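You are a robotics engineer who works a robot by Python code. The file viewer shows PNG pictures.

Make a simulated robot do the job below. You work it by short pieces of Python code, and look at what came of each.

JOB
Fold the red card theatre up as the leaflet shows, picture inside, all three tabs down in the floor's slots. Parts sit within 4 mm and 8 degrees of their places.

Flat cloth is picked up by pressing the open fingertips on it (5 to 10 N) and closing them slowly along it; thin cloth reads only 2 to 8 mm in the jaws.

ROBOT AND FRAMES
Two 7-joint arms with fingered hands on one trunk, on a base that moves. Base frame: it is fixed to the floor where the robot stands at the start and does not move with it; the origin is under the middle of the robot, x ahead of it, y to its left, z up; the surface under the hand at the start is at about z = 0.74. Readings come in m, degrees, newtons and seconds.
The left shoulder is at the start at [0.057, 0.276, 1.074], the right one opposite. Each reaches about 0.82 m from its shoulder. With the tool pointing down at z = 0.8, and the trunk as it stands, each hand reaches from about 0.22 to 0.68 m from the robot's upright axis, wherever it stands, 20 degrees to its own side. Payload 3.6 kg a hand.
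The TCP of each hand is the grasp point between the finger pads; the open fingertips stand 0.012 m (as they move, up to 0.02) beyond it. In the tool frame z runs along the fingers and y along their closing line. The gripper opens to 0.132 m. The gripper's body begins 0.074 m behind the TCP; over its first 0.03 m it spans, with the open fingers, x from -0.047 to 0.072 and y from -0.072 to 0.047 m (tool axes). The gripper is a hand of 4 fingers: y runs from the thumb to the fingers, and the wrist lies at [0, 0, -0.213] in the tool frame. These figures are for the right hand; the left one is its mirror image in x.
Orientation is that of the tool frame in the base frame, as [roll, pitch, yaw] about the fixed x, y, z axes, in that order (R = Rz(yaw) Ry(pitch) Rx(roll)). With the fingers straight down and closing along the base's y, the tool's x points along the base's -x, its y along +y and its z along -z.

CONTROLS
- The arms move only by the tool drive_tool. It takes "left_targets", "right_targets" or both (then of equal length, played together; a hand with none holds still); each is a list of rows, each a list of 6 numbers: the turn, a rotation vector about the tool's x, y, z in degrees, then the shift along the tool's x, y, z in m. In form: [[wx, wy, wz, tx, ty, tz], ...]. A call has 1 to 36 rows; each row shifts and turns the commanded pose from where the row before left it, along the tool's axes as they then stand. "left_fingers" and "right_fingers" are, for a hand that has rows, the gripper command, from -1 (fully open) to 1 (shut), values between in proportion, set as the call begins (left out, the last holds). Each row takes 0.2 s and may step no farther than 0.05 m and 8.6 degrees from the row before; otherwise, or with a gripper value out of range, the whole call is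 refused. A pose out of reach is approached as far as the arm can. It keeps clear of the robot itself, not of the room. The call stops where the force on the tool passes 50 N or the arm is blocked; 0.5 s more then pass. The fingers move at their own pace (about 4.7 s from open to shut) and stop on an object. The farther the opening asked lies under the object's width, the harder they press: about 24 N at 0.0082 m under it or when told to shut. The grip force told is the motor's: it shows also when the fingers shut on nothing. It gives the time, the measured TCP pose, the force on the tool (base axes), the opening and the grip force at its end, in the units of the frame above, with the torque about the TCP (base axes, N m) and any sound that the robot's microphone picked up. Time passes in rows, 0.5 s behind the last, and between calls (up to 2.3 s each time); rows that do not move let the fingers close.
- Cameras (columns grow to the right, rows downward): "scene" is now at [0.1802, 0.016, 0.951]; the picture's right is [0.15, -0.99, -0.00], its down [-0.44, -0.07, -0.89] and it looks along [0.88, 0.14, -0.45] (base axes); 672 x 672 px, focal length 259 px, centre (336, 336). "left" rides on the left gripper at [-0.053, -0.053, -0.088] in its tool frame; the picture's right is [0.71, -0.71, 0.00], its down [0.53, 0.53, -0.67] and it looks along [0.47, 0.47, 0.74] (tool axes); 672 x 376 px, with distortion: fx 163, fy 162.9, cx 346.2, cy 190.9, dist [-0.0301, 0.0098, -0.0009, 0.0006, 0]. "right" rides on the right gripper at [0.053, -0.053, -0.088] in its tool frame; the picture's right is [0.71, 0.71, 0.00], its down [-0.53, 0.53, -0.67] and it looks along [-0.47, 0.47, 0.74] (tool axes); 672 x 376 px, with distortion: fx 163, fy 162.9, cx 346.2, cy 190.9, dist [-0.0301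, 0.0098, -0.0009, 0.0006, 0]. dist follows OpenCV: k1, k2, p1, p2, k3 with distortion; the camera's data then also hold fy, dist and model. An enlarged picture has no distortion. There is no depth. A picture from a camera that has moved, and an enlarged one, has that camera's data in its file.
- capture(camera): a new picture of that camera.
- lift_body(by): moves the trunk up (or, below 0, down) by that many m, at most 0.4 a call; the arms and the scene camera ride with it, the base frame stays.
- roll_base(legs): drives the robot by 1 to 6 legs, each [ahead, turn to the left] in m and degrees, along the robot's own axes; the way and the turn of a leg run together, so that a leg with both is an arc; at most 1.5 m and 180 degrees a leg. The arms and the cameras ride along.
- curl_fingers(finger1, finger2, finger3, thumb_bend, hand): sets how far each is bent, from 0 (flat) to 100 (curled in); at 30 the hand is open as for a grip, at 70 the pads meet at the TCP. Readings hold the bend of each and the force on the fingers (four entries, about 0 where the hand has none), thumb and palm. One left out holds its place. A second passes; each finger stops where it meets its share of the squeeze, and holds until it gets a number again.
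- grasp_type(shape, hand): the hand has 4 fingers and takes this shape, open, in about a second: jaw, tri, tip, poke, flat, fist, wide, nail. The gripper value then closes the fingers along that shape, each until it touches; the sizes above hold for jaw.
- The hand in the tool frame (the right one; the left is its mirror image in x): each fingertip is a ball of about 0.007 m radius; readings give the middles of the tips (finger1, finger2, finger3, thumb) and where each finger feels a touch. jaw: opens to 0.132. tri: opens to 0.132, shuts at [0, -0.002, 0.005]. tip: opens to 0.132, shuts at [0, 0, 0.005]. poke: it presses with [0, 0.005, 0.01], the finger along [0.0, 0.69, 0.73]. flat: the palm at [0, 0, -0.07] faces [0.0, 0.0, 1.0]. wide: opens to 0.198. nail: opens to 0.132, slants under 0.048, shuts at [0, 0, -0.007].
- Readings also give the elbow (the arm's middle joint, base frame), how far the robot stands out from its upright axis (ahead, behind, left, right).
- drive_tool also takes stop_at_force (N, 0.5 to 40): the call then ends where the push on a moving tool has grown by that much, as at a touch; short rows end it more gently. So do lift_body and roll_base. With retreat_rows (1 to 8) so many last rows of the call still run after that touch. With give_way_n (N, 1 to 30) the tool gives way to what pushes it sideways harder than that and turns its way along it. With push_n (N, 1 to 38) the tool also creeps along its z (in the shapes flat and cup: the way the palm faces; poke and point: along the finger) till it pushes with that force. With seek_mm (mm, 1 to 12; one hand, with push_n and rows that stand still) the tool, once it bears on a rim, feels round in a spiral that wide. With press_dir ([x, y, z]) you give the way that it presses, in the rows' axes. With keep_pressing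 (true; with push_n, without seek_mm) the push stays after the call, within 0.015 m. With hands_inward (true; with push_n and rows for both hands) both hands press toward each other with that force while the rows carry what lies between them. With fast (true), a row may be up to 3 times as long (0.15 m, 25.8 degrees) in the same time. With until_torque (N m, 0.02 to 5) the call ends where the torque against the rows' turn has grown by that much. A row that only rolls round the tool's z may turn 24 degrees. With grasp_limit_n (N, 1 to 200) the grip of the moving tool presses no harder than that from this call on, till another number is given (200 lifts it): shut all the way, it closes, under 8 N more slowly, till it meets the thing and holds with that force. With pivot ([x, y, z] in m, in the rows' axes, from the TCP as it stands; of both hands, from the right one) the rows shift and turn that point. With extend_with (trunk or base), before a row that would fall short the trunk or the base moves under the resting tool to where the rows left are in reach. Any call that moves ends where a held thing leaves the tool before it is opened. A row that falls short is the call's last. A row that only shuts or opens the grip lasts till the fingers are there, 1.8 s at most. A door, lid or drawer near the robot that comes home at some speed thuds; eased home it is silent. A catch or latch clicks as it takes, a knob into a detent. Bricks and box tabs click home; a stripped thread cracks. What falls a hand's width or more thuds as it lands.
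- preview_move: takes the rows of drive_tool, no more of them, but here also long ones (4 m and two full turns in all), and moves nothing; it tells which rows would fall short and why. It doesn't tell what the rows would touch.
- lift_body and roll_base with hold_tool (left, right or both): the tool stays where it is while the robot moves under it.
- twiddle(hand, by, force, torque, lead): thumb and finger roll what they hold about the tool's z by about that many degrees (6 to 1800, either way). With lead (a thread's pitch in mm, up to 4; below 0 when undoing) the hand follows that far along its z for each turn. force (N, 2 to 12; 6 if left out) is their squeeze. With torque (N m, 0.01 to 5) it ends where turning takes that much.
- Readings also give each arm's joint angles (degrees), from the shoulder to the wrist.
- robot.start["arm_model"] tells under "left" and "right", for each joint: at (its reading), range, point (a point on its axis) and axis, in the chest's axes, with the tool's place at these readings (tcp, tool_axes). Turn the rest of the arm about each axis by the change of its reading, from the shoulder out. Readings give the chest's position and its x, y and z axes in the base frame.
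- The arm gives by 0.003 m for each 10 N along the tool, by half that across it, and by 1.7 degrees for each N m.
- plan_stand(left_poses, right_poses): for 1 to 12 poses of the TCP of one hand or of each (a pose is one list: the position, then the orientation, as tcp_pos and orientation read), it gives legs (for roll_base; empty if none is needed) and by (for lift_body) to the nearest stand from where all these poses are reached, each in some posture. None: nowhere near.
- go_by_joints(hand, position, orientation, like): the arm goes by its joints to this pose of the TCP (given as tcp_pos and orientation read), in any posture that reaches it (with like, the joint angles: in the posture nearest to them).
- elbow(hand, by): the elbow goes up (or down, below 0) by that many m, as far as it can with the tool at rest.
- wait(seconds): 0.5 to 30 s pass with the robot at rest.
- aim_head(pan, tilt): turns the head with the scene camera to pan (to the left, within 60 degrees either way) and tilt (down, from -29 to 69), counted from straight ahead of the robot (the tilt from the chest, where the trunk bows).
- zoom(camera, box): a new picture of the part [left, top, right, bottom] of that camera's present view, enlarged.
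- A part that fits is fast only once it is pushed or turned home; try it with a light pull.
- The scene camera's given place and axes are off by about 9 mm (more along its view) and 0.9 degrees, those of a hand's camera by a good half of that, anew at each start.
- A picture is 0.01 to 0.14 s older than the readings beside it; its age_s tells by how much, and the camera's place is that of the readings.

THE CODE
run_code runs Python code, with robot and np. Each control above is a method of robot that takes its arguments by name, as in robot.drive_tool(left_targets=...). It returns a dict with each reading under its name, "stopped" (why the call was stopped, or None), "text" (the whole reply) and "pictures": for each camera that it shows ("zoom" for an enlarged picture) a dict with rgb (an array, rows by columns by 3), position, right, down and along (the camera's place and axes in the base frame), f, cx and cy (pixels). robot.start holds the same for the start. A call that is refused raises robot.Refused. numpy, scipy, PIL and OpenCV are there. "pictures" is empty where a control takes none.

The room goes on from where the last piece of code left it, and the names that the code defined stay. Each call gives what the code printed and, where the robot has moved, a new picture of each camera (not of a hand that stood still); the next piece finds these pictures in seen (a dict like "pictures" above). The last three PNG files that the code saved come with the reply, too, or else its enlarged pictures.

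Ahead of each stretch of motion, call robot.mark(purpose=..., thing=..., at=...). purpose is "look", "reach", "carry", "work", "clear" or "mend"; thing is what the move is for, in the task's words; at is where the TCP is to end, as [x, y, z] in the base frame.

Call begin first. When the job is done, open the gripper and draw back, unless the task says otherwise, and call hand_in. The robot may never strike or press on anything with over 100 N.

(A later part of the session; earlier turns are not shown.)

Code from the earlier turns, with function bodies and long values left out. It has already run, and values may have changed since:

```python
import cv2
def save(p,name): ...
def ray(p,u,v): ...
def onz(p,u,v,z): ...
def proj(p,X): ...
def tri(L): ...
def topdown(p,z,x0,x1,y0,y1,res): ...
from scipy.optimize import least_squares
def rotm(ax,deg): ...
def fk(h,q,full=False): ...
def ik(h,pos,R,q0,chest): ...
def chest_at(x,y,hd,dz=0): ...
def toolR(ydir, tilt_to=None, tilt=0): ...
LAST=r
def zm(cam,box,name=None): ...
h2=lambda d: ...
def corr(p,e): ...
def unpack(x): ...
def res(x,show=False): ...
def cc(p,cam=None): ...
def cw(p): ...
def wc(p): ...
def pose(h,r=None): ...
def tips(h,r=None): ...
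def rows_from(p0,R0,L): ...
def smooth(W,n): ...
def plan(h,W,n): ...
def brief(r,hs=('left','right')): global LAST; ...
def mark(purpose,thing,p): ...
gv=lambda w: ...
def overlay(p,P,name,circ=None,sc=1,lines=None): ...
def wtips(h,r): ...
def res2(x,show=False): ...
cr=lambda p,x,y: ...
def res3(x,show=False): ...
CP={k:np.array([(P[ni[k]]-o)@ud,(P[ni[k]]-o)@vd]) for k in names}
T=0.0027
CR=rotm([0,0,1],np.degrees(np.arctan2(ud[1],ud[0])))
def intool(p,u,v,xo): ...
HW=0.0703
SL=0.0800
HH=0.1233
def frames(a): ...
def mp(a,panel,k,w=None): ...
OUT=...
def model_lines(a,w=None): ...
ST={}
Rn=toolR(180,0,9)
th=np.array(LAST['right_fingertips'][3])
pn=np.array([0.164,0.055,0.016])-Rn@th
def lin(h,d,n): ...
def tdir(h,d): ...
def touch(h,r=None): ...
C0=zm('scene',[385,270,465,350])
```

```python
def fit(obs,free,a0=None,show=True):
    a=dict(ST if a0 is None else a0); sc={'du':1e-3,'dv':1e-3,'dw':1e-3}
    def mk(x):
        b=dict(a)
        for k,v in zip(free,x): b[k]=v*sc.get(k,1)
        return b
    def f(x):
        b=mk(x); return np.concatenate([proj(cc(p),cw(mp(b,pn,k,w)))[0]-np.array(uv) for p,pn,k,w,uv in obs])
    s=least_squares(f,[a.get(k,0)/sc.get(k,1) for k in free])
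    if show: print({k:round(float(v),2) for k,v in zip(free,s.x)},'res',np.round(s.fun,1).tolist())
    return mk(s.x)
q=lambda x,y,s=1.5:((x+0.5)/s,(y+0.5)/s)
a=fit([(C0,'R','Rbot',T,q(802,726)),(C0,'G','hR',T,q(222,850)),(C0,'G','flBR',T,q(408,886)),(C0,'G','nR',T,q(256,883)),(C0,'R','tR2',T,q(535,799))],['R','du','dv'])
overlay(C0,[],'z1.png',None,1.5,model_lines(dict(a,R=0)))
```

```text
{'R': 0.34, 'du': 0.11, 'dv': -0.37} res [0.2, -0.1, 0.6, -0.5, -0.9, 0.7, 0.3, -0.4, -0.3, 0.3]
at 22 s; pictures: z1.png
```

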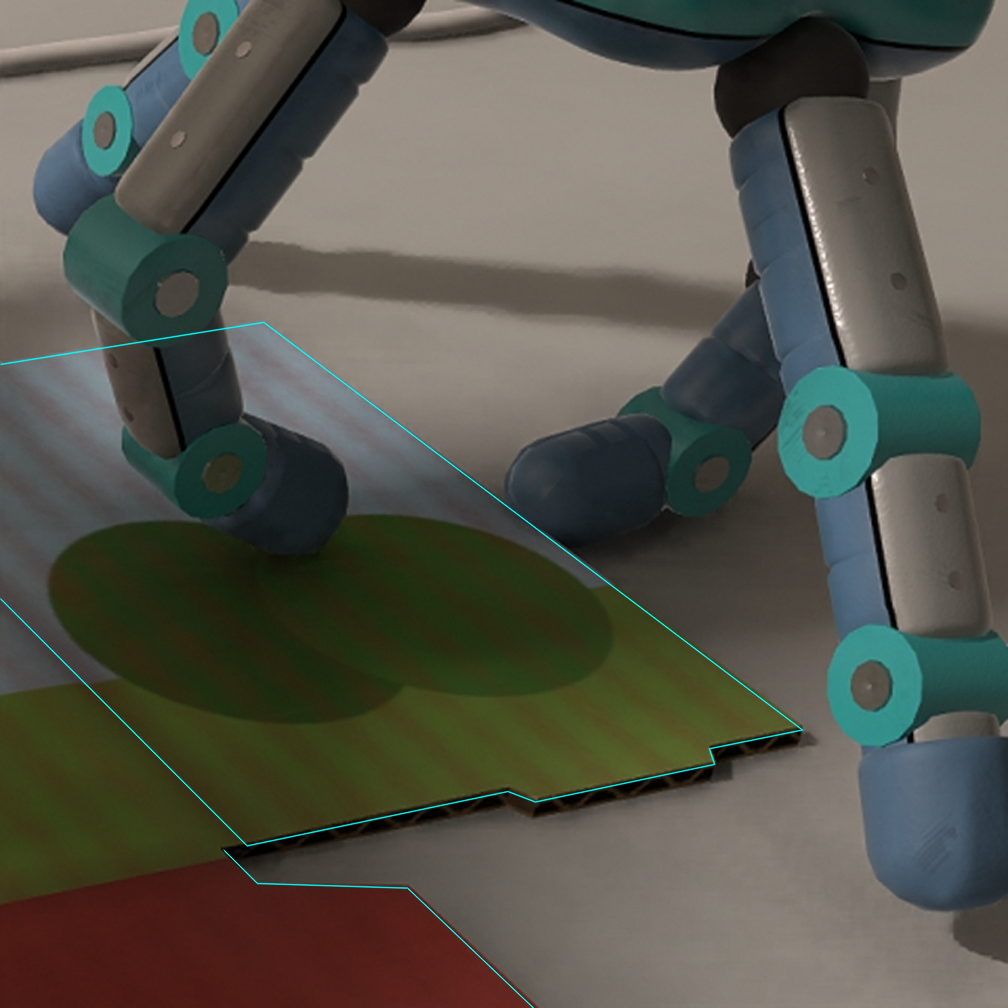

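```python
def arc(h,axis,center,pt,dth,drot,n,dr=0.0,ease=True):
    # carries the point pt (riding with the tool) round the axis by dth while the hand turns by drot
    p0,R0=pose(h); center=np.array(center,float); pt=np.array(pt,float); loc=R0.T@(pt-p0); L=[]
    ax=np.array(axis,float); ax/=np.linalg.norm(ax); rad=pt-center; rad=rad-ax*(rad@ax); rad/=np.linalg.norm(rad)
    for i in range(1,n+1):
        t=i/n; s=0.6*t+0.4*(3*t*t-2*t**3) if ease else t
        R=rotm(axis,drot*s)@R0; X=center+rotm(axis,dth*s)@(pt-center+rad*dr*s); L.append((X-R@loc,R))
    return L
L=arc('right',[0,-1,0],[HW,0,T/2],[0.1477,0.057,0.0018],35,10,14)
mark('work','right side wall of the card theatre',L[-1][0])
r=brief(robot.drive_tool(right_targets=rows_from(*pose('right'),L),push_n=2.5,press_dir=tdir('right',[-np.cos(.2),0,-np.sin(.2)]))); print(touch('right'))
C0=zm('scene',[360,245,472,357]); overlay(C0,tips('right'),'z1.png',0.007,1.5,model_lines(dict(a,R=35)))
C1=zm('right',[260,100,400,240],'z2.png')
```

```text
t 24.8 stopped None ["right joints allow a turn about the tool's z of: [250.0, -110.0]"]
  left tcp [-71.3  62.9  14.9] z [-0.01 -0.   -1.  ] F [-1.6 -0.4 15. ] w 0.0653 0.1 ff [4.6, 4.7, 5.8, 0.1, 0.4, 0.1] q [81.8, 32.2, -80.2, 85.7, -96.4, 79.8, 32.6]
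    tips [[-91.1, 97.9, 10.3], [-106.0, 42.6, 9.7], [-51.3, 27.7, 9.2], [-37.0, 83.0, 8.7]]
     {'left_still pressing with': 15, 'left_touch': [[-0.0395, -0.0012, 0.0135], [0.0005, 0.0402, 0.0125], [0.0399, -0.0005, 0.0126], [0.0015, -0.0426, 0.0128]]}
  right tcp [111.5  56.7  42.5] z [ 0.02  0.   -1.  ] F [-0.1  0.5  0.2] w 0.0275 0.0 ff [0.0, 0.0, 0.1, 0.0, 0.0, 0.0] q [80.0, 25.2, -67.6, 67.2, 77.7, -88.9, -56.4]
    tips [[111.4, -39.7, 52.9], [90.2, 57.0, 48.1], [111.4, 152.8, 52.6], [131.4, 57.4, 50.7]]
     {"right joints allow a turn about the tool's z of": [250.0, -110.0]}
[]
at 25 s; pictures: scene, right, z1.png, z2.png
```

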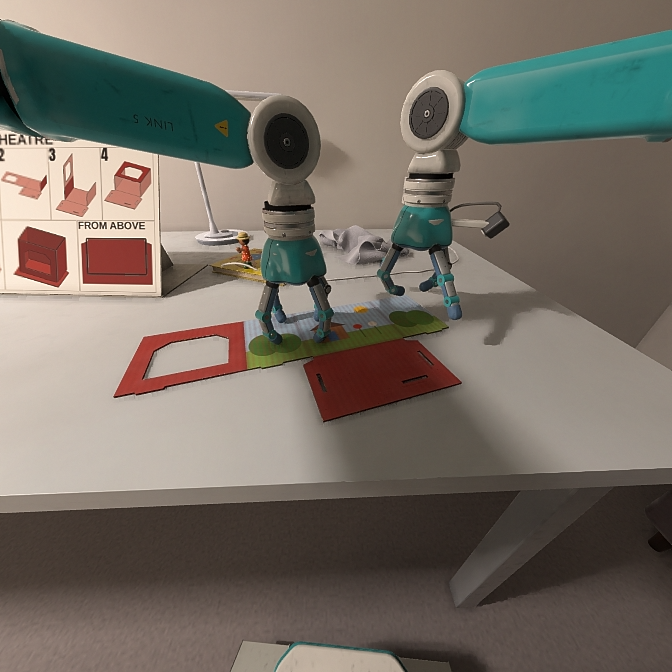

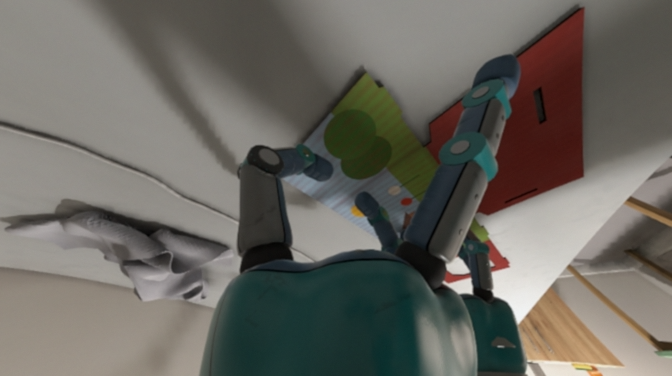

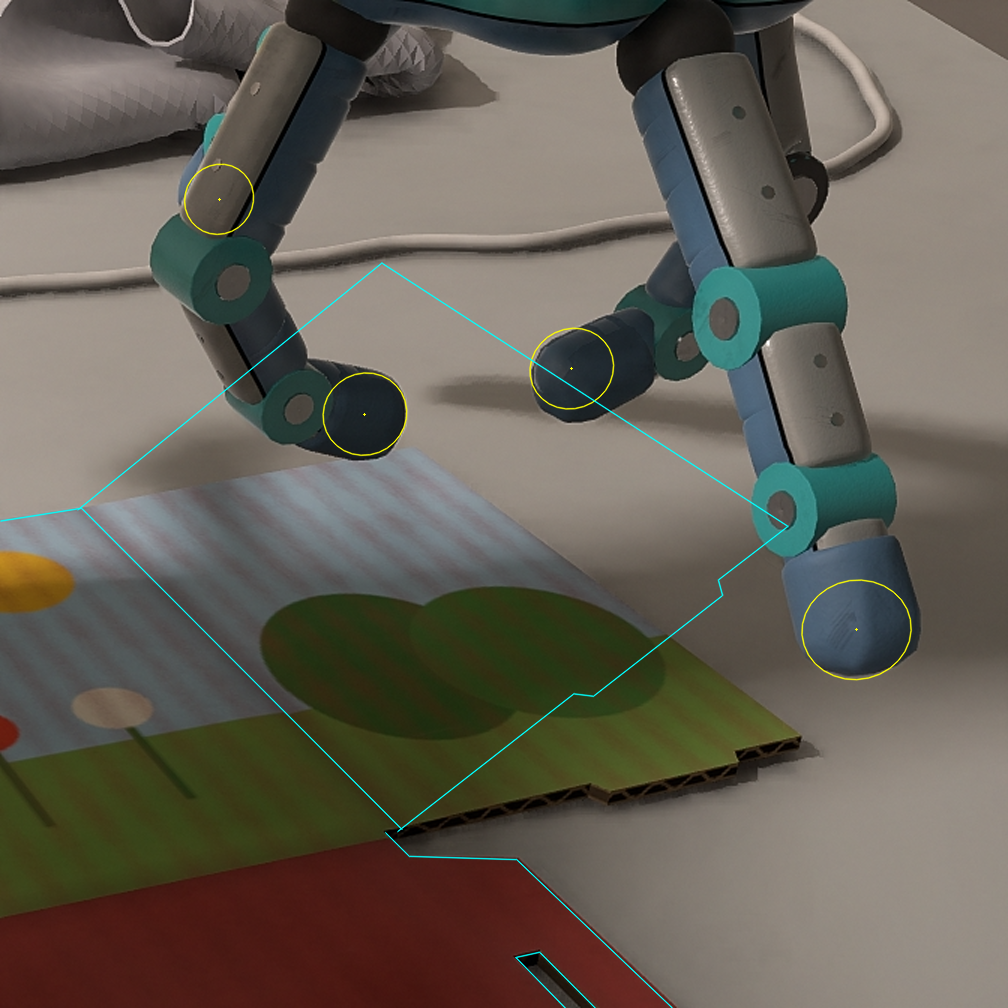

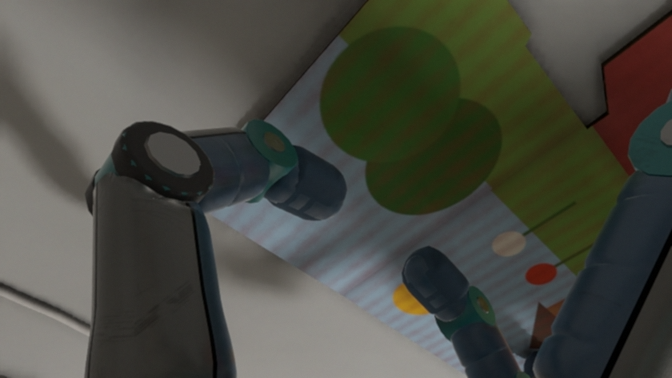

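```python
a=fit([(C0,'R','Rbot',T,q(800,737)),(C0,'G','hR',T,q(386,832)),(C0,'G','flBR',T,q(516,859)),(C0,'G','sR1',T,q(516,957)),(C0,'R','tR2',T,q(609,792))],['R','du','dv'])
print(mp(a,'R','Rbot',0))
overlay(C0,[],'z1.png',None,1.5,model_lines(dict(a,R=0)))
C1=zm('right',[330,40,440,160],'z2.png')
C2=zm('scene',[410,305,460,355],'z3.png')
```

```text
{'R': 1.34, 'du': 0.22, 'dv': -0.45} res [0.6, -0.2, -0.5, -0.2, 0.4, -0.1, -0.2, -0.2, -0.3, 0.6]
[ 0.1478 -0.0002  0.0018]
at 25 s; pictures: z1.png, z2.png, z3.png
```

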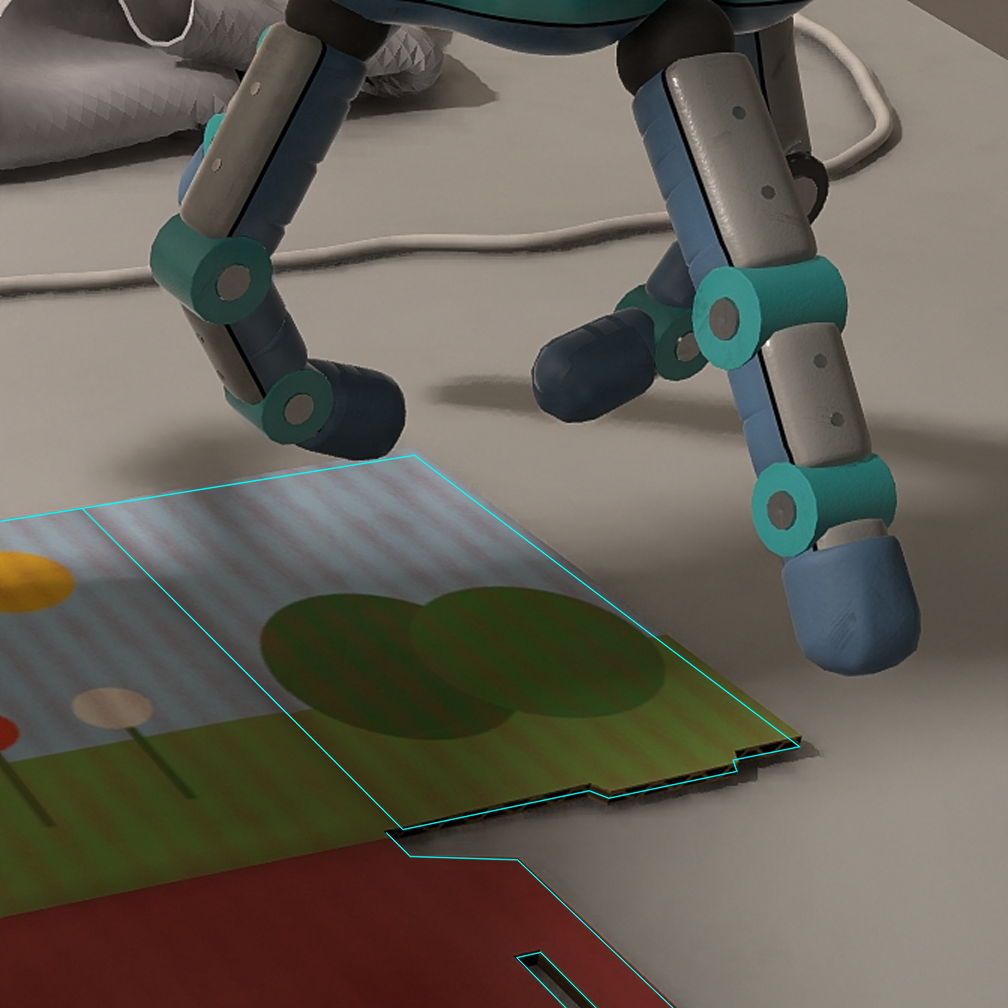

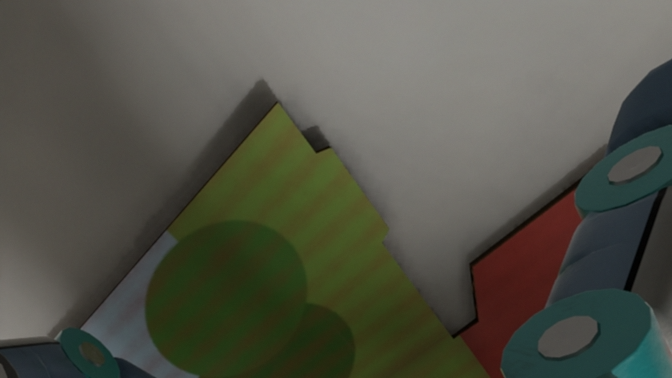

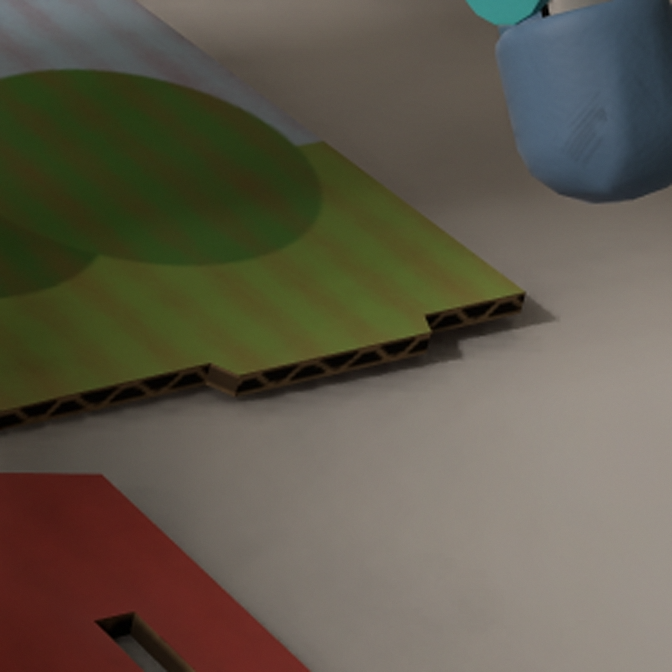

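```python
ST=dict(a)
Rn=toolR(180,0,8); th=np.array(LAST['right_fingertips'][3])
pn=np.array([0.160,0.057,0.010])-Rn@th
mark('mend','right side wall of the card theatre',pn+[-0.008,0,-0.004])
r=brief(robot.drive_tool(right_targets=plan('right',[(pn+[-0.002,0,0.012],Rn),(pn,Rn)],7)),['right'])
r=brief(robot.drive_tool(right_targets=lin('right',[0,0,-0.006],5),stop_at_force=1.5),['right']); print(touch('right'))
r=brief(robot.drive_tool(right_targets=lin('right',[-0.012,0,0],10),stop_at_force=5),['right']); print(touch('right'))
C0=zm('scene',[385,270,465,350]); overlay(C0,tips('right'),'z1.png',0.007,1.5,model_lines(ST))
```

```text
t 26.5 stopped None ["right joints allow a turn about the tool's z of: [240.0, -100.0]"]
  right tcp [139.   55.7   5.5] z [-0.14 -0.   -0.99] F [ 0.1 -0.3  0.6] w 0.0275 0.0 ff [0.1, 0.0, 0.0, 0.0, 0.0, 0.0] q [73.9, 27.5, -64.1, 62.3, 81.0, -83.3, -66.4]
    tips [[140.5, -40.7, 16.0], [118.8, 56.1, 14.3], [140.4, 151.8, 15.3], [159.9, 56.5, 10.5]]
     {"right joints allow a turn about the tool's z of": [240.0, -100.0]}
t 27.9 stopped stopped in row 4 (right hand): the force on the tool changed by as much as was asked; the commanded pose now lies on the row's line, as far along as the tool got ["right joints allow a turn about the tool's z of: [240.0, -100.0]", "stopped in row 4 (right hand): the force on the tool changed by as much as was asked; the commanded pose now lies on the row's line, as far along as the tool got"]
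  right tcp [139.3  56.    3.3] z [-0.14 -0.   -0.99] F [ 0.1 -1.2 -0.1] w 0.0276 0.2 ff [0.0, 0.0, 0.0, 0.0, 0.7, 0.0] q [73.7, 27.4, -64.1, 62.1, 80.8, -83.1, -66.6]
    tips [[140.8, -40.4, 13.8], [119.1, 56.3, 12.1], [140.8, 152.1, 13.1], [160.3, 56.7, 8.3]]
     {'right_touch': [None, None, None, [0.0001, -0.0218, -0.0006]], "right joints allow a turn about the tool's z of": [240.0, -100.0]}
[None, None, None, [161.0, 55.9, 0.9]]
t 30.8 stopped stopped in row 10 (right hand): the force on the tool changed by as much as was asked; the commanded pose now lies on the row's line, as far along as the tool got ["right joints allow a turn about the tool's z of: [240.0, -100.0]", "stopped in row 10 (right hand): the force on the tool changed by as much as was asked; the commanded pose now lies on the row's line, as far along as the tool got"]
  right tcp [130.1  55.1   3.6] z [-0.14 -0.   -0.99] F [ 2.6 -1.4  0.1] w 0.0283 0.0 ff [0.1, 0.0, 0.0, 0.0, 4.4, 0.0] q [73.8, 26.7, -64.2, 62.7, 80.4, -83.2, -65.2]
    tips [[131.5, -41.3, 14.1], [109.9, 55.5, 12.4], [131.8, 151.2, 13.4], [152.0, 54.6, 6.5]]
     {'right_touch': [None, None, None, [0.0004, -0.0176, -0.0023]], "right joints allow a turn about the tool's z of": [240.0, -100.0]}
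[None, None, None, [147.9, 54.7, 3.5]]
at 31 s; pictures: scene, right, z1.png
```

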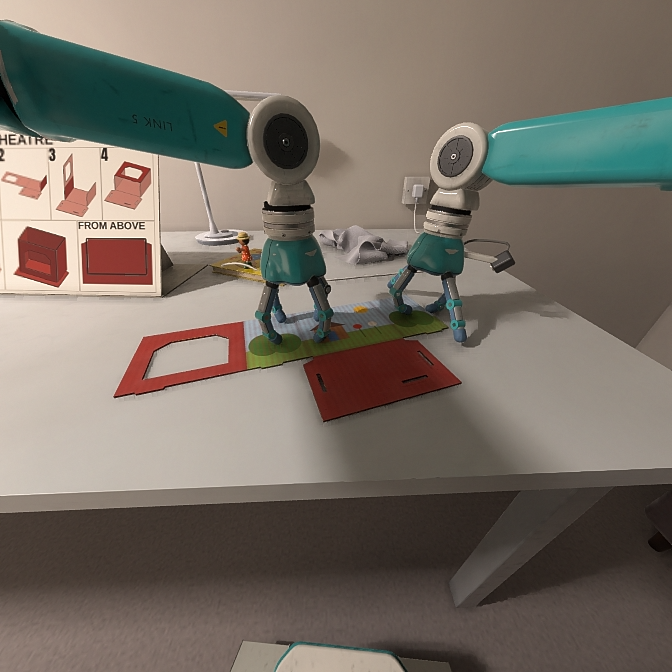

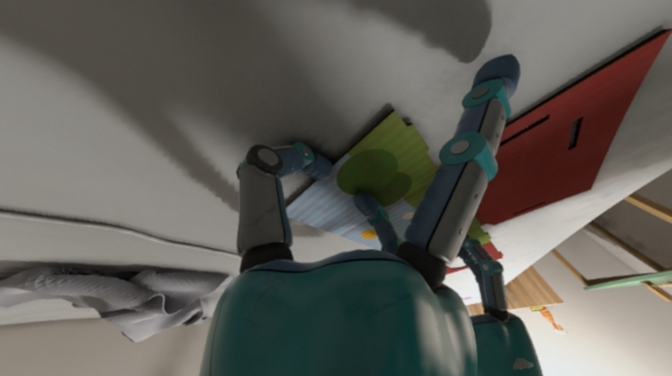

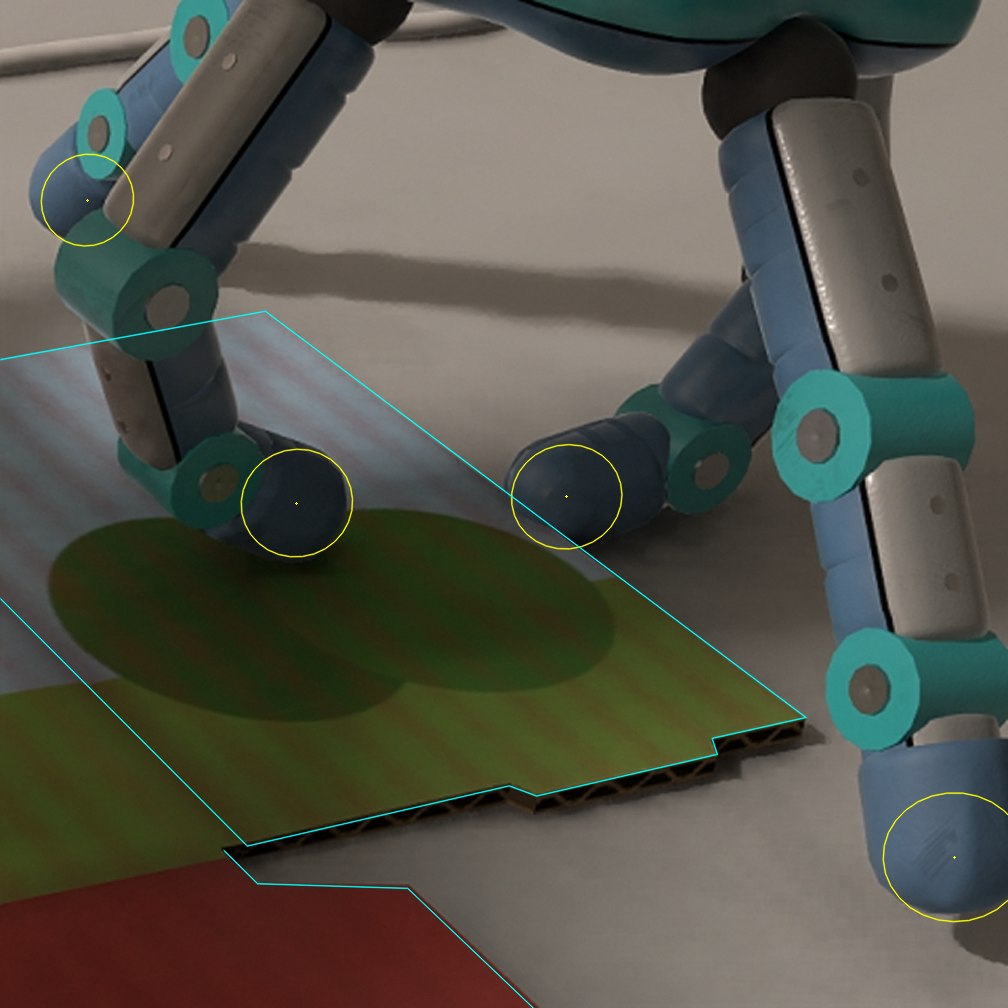

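```python
L=arc('right',[0,-1,0],[HW,0,T/2],[0.1478,0.055,0.0035],14,0,9)
mark('work','right side wall of the card theatre',L[-1][0])
r=brief(robot.drive_tool(right_targets=rows_from(*pose('right'),L)+[[0]*6]*3,push_n=5,press_dir=tdir('right',[-np.cos(.15),0,-np.sin(.15)]))); print(touch('right'))
print(CR.T@np.array(r['right_mean force']))
C0=zm('scene',[360,245,472,357]); overlay(C0,tips('right'),'z1.png',0.007,1.5,model_lines(dict(ST,R=15.3)))
```

```text
t 33.3 stopped None ["right joints allow a turn about the tool's z of: [240.0, -100.0]"]
  left tcp [-71.3  63.   14.9] z [-0.  0. -1.] F [-2.9  0.5 14.8] w 0.0665 0.1 ff [5.3, 2.3, 7.7, 0.0, 0.0, 0.1] q [81.8, 32.4, -80.2, 86.0, -96.5, 79.6, 32.8]
    tips [[-91.1, 98.0, 10.3], [-106.0, 42.7, 9.5], [-51.4, 27.7, 9.2], [-36.9, 83.1, 10.0]]
     {'left_mean force': [-1.97, 2.86, 15.17], 'left_still pressing with': 15, 'left_touch': [[-0.0403, -0.0001, 0.0131], [0.0, 0.0406, 0.0127], [0.0405, -0.0012, 0.0129], None]}
  right tcp [127.2  56.2  18.4] z [-0.14 -0.   -0.99] F [ 6.2  0.7 -0.1] w 0.0283 0.1 ff [0.0, 0.0, 0.0, 0.0, 6.2, 0.0] q [74.9, 27.4, -63.3, 64.3, 80.9, -85.0, -63.9]
    tips [[128.6, -40.2, 28.9], [107.0, 56.6, 27.2], [128.8, 152.3, 28.2], [148.7, 57.1, 23.0]]
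     {'right_mean force': [3.16, -4.51, 0.04], 'right_touch': [None, None, None, [-0.0009, -0.0161, -0.003]], "right joints allow a turn about the tool's z of": [240.0, -100.0]}
[None, None, None, [143.6, 57.1, 19.2]]
[ 5.5014 -0.2464  0.04  ]
at 33 s; pictures: scene, right, z1.png
```

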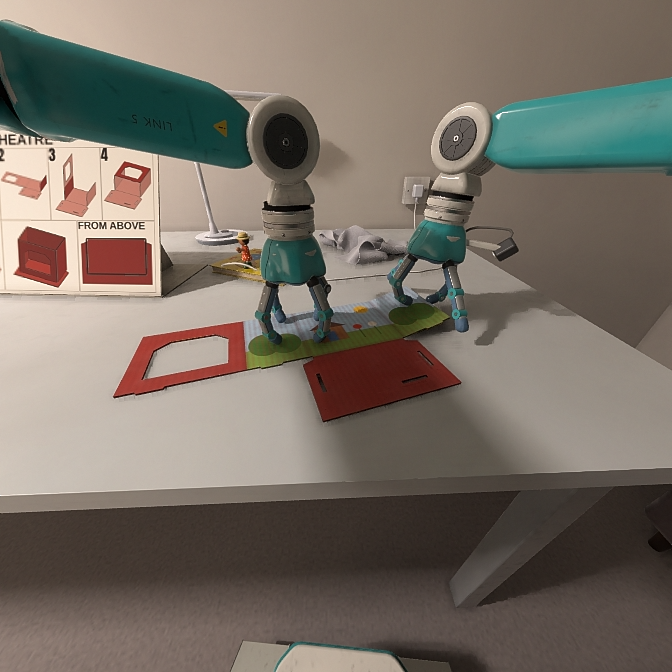

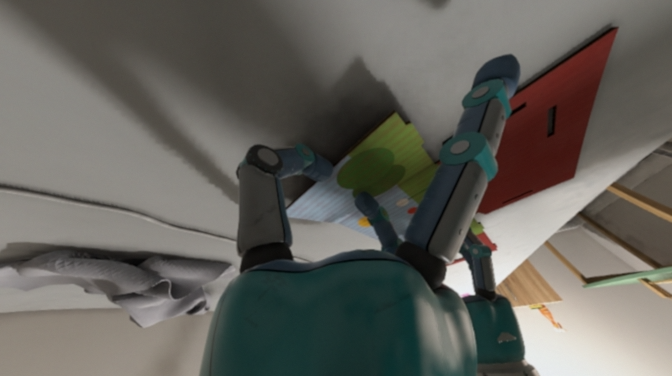

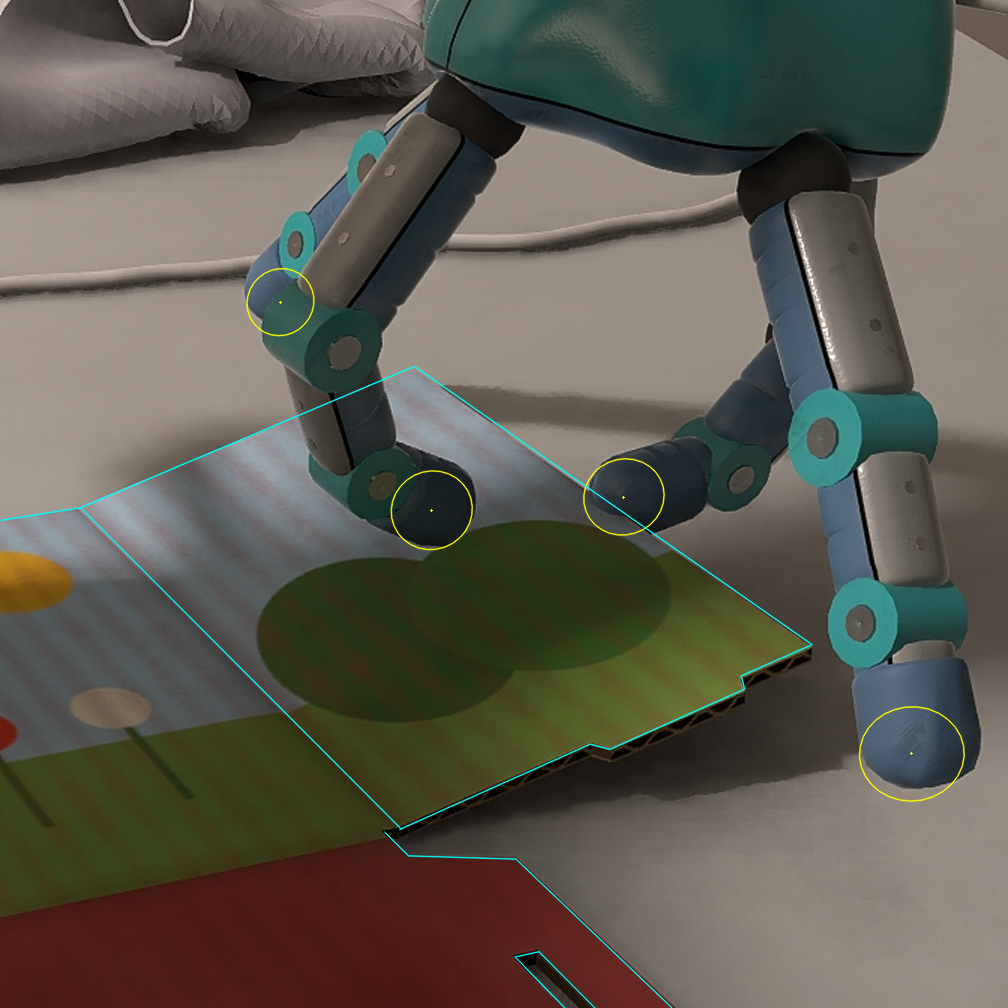

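```python
def edgeR(deg): return np.array([HW+0.0775*np.cos(np.radians(deg)),0.056,T/2+0.0775*np.sin(np.radians(deg))])
def radf(h,deg,sgn=1):
    F=CR.T@np.array(LAST.get(h+'_mean force',LAST[h+'_ft_force'])); c,s_=np.cos(np.radians(deg)),np.sin(np.radians(deg))
    print('F',F.round(2),'radial %.2f tangential(resist) %.2f'%(sgn*F[0]*c+F[2]*s_, sgn*F[0]*s_-F[2]*c))
L=arc('right',[0,-1,0],[HW,0,T/2],edgeR(15),30,0,14)
mark('work','right side wall of the card theatre',L[-1][0])
d=np.radians(30)
r=brief(robot.drive_tool(right_targets=rows_from(*pose('right'),L)+[[0]*6]*2,push_n=6.5,press_dir=tdir('right',[-np.cos(d),0,-np.sin(d)]))); print(touch('right'))
radf('right',45)
C0=zm('scene',[360,245,472,357]); overlay(C0,tips('right'),'z1.png',0.007,1.5,model_lines(dict(ST,R=45)))
```

```text
t 37.0 stopped None ["right joints allow a turn about the tool's z of: [230.0, -110.0]"]
  left tcp [-71.3  62.8  15. ] z [ 0.  0. -1.] F [-2.8 -0.2 15.7] w 0.0652 0.1 ff [6.0, 0.4, 9.0, 0.0, 0.0, 0.0] q [81.7, 32.4, -80.1, 86.1, -96.6, 79.5, 32.8]
    tips [[-91.0, 97.9, 10.3], [-105.0, 43.2, 10.0], [-51.4, 27.6, 9.3], [-36.6, 82.7, 8.8]]
     {'left_mean force': [-2.06, 3.35, 15.67], 'left_still pressing with': 15, 'left_touch': [[-0.0404, -0.0001, 0.0126], [-0.0001, 0.0402, 0.0129], [0.0397, -0.0005, 0.0128], None]}
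  right tcp [107.4  55.7  55.4] z [-0.14 -0.   -0.99] F [ 3.4 -0.8  1.2] w 0.0277 0.1 ff [0.0, 0.0, 0.1, 0.0, 6.8, 0.0] q [77.8, 27.1, -61.9, 67.2, 82.1, -88.4, -59.9]
    tips [[108.7, -40.7, 65.9], [87.2, 56.1, 64.2], [109.0, 151.8, 65.2], [128.2, 55.9, 58.8]]
     {'right_mean force': [2.24, -3.47, 2.24], 'right_touch': [None, None, None, [0.0002, -0.0165, -0.0011]], "right joints allow a turn about the tool's z of": [230.0, -110.0]}
[None, None, None, [123.9, 55.5, 54.3]]
F [ 4.12 -0.34  2.24] radial 4.49 tangential(resist) 1.33
at 37 s; pictures: scene, right, z1.png
```

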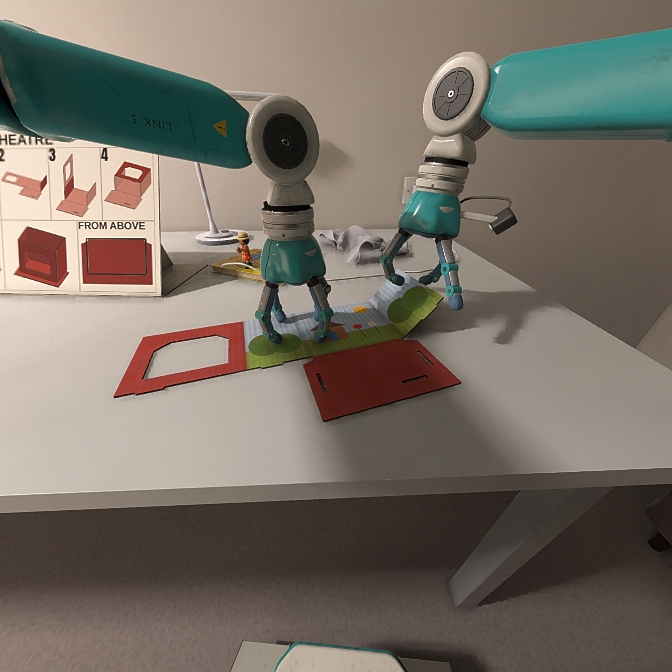

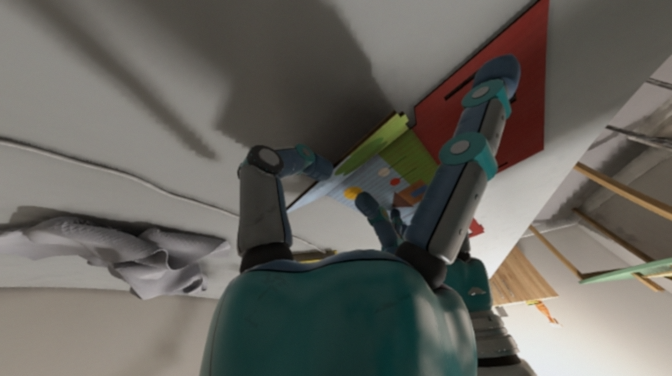

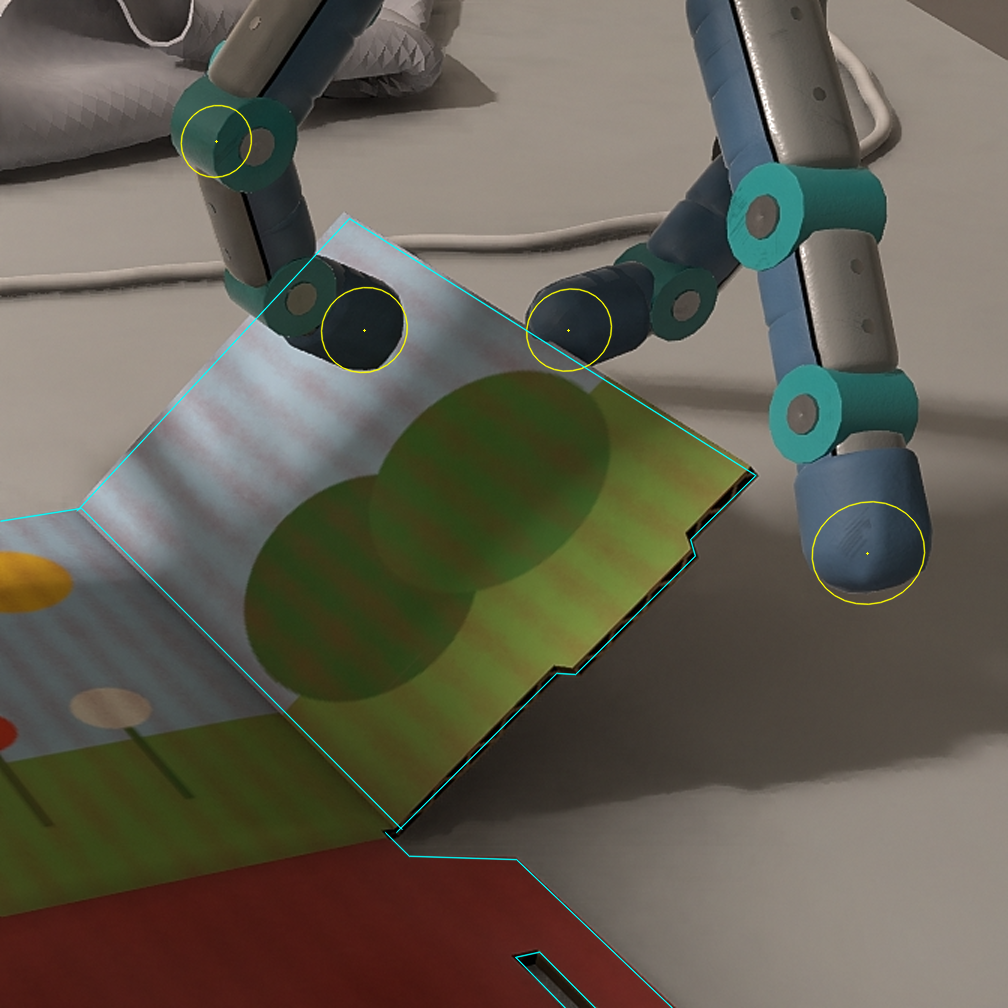

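```python
L=arc('right',[0,-1,0],[HW,0,T/2],edgeR(46),33,-16,13)
mark('work','right side wall of the card theatre',L[-1][0])
d=np.radians(68)
r=brief(robot.drive_tool(right_targets=rows_from(*pose('right'),L),push_n=4,press_dir=tdir('right',[-np.cos(d),0,-np.sin(d)]))); print(touch('right'))
radf('right',79)
C0=zm('scene',[330,235,452,357]); overlay(C0,tips('right'),'z1.png',0.007,1.5,model_lines(dict(ST,R=79)))
```

```text
t 40.0 stopped None ["right joints allow a turn about the tool's z of: [230.0, -110.0]"]
  left tcp [-71.4  63.1  14.9] z [-0.  0. -1.] F [-2.3  0.6 15.1] w 0.0667 0.0 ff [4.3, 4.5, 6.4, 0.1, 0.0, 0.1] q [81.8, 32.3, -80.2, 85.8, -96.4, 79.7, 32.7]
    tips [[-91.2, 98.1, 10.3], [-106.2, 42.9, 9.9], [-51.4, 27.9, 9.2], [-36.3, 82.8, 9.6]]
     {'left_still pressing with': 15, 'left_touch': [[-0.0399, -0.0018, 0.0125], [-0.0001, 0.0395, 0.0132], [0.0412, -0.0009, 0.0128], None]}
  right tcp [64.  56.4 78.2] z [-0.41  0.   -0.91] F [ 1.3 -1.3  0.1] w 0.0285 0.0 ff [0.0, 0.0, 0.0, 0.0, 1.2, 0.0] q [74.4, 26.4, -54.0, 66.7, 90.6, -85.9, -62.4]
    tips [[67.6, -40.1, 87.9], [47.1, 56.9, 92.3], [69.0, 152.4, 87.2], [85.6, 55.8, 75.7]]
     {'right_touch': [None, None, None, [0.001, -0.0152, -0.0034]], "right joints allow a turn about the tool's z of": [230.0, -110.0]}
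[None, None, None, [79.3, 55.3, 75.1]]
F [ 1.3  -1.26  0.1 ] radial 0.35 tangential(resist) 1.26
at 40 s; pictures: scene, right, z1.png
```

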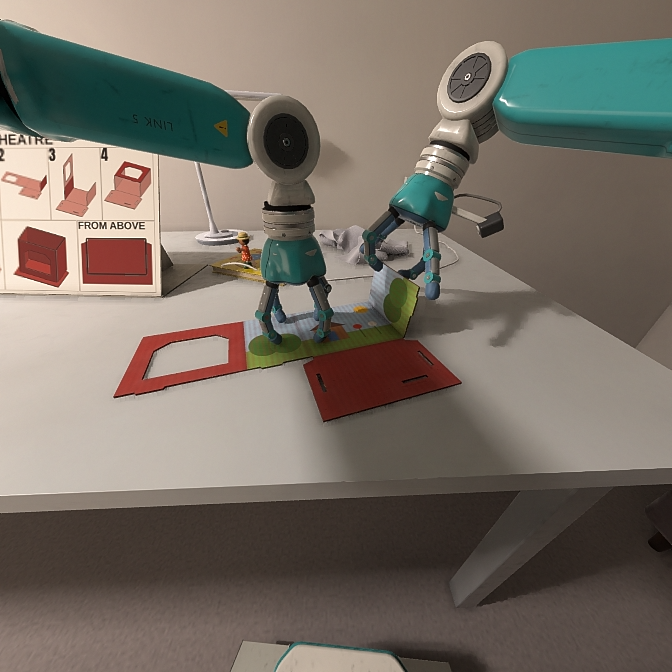

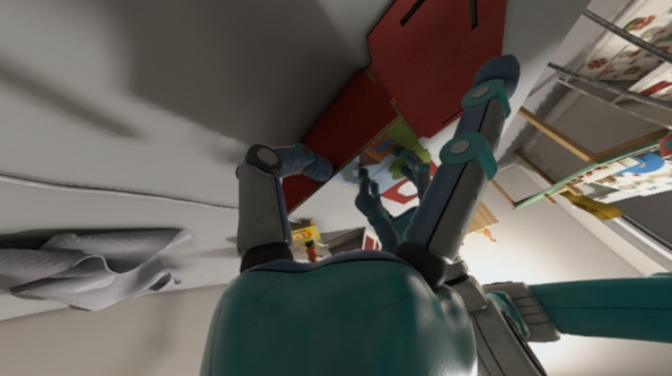

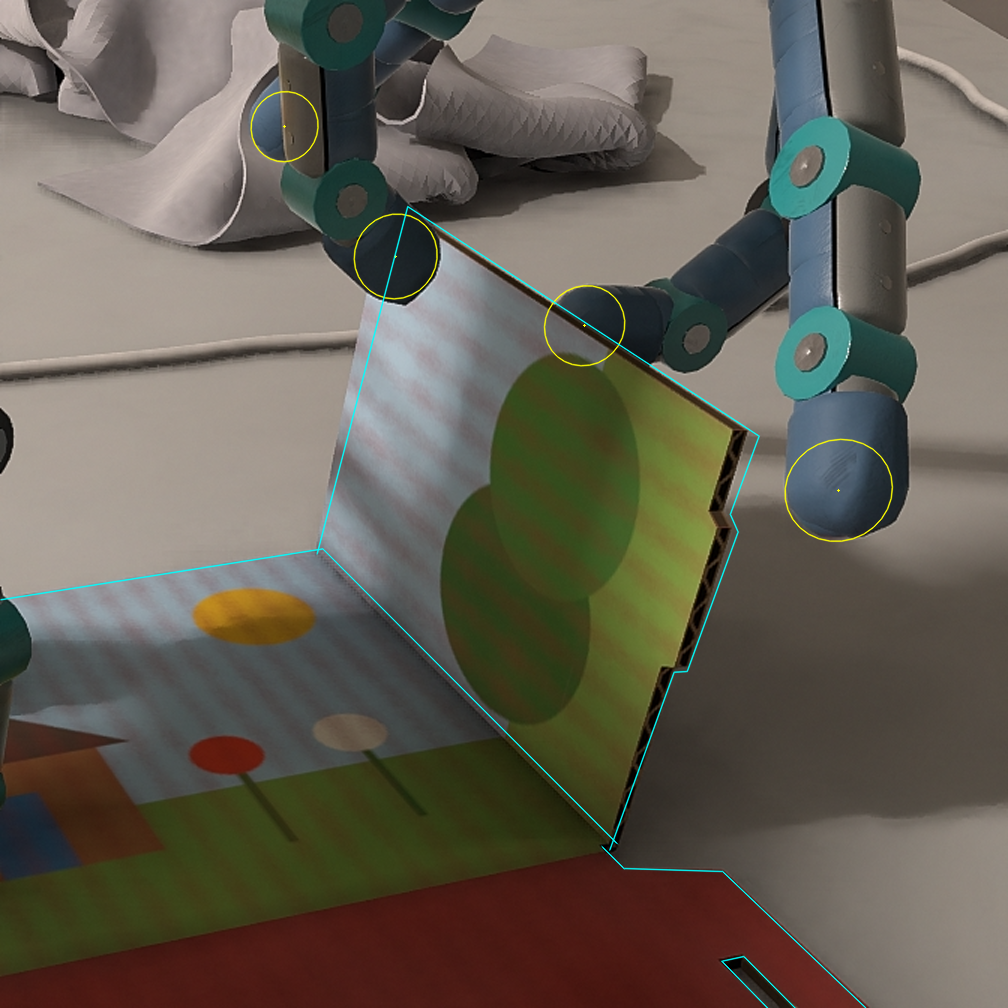

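```python
a=fit([(C0,'R','Rbot',T,q(733,431)),(C0,'R','Rbot',0,q(747,429)),(C0,'G','flBR',T,q(722,871)),(C0,'G','sR1',T,q(722,961)),(C0,'R','tR1',T,q(661,667))],['R','du','dv'])
tp=tips('right')[3]
L=arc('right',[0,-1,0],[HW,0,T/2],tp,98-a['R']-0.4,-4,7,dr=-0.005)
mark('work','right side wall of the card theatre',L[-1][0])
r=brief(robot.drive_tool(right_targets=rows_from(*pose('right'),L)+[[0]*6]*2)); print(touch('right'))
radf('right',98)
C0=zm('scene',[330,245,452,367]); overlay(C0,tips('right'),'z1.png',0.007,1.5,model_lines(dict(ST,R=98)))
save(cv2.resize(C0['rgb'],None,fx=1.5,fy=1.5,interpolation=cv2.INTER_CUBIC),'z2.png')
```

```text
{'R': 82.66, 'du': 0.71, 'dv': 0.19} res [-0.2, 1.4, -0.1, 2.6, -0.0, -2.0, -0.5, -2.3, 0.8, 1.8]
t 41.9 stopped None ["right joints allow a turn about the tool's z of: [230.0, -110.0]"]
  left tcp [-71.3  63.1  14.8] z [-0. -0. -1.] F [-2.3  0.4 14.7] w 0.0658 0.1 ff [2.6, 3.9, 7.0, 0.0, 1.4, 0.0] q [81.8, 32.3, -80.1, 85.9, -96.5, 79.6, 32.7]
    tips [[-91.0, 98.1, 10.1], [-106.1, 42.9, 9.7], [-51.4, 27.8, 9.1], [-36.7, 83.4, 9.1]]
     {'left_mean force': [-0.75, 2.23, 15.23], 'left_still pressing with': 15, 'left_touch': [[-0.0402, 0.0006, 0.0132], [0.0008, 0.0402, 0.0132], [0.0402, -0.0003, 0.0126], [-0.0004, -0.0424, 0.0128]]}
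  right tcp [45.9 56.  74.4] z [-0.46  0.01 -0.89] F [0.8 0.7 0.2] w 0.0281 0.0 ff [0.0, 0.0, 0.1, 0.0, 1.2, 0.0] q [73.0, 25.0, -52.7, 66.9, 91.6, -84.3, -62.3]
    tips [[50.1, -40.5, 83.5], [29.9, 56.5, 89.5], [51.5, 152.0, 83.4], [66.7, 55.6, 72.0]]
     {'right_mean force': [0.54, -0.57, 0.34], 'right_touch': [None, None, None, [0.0007, -0.016, -0.0008]], "right joints allow a turn about the tool's z of": [230.0, -110.0]}
[None, None, None, [60.5, 55.2, 67.7]]
F [0.78 0.08 0.34] radial 0.23 tangential(resist) 0.82
at 42 s; pictures: scene, right, z1.png, z2.png
```

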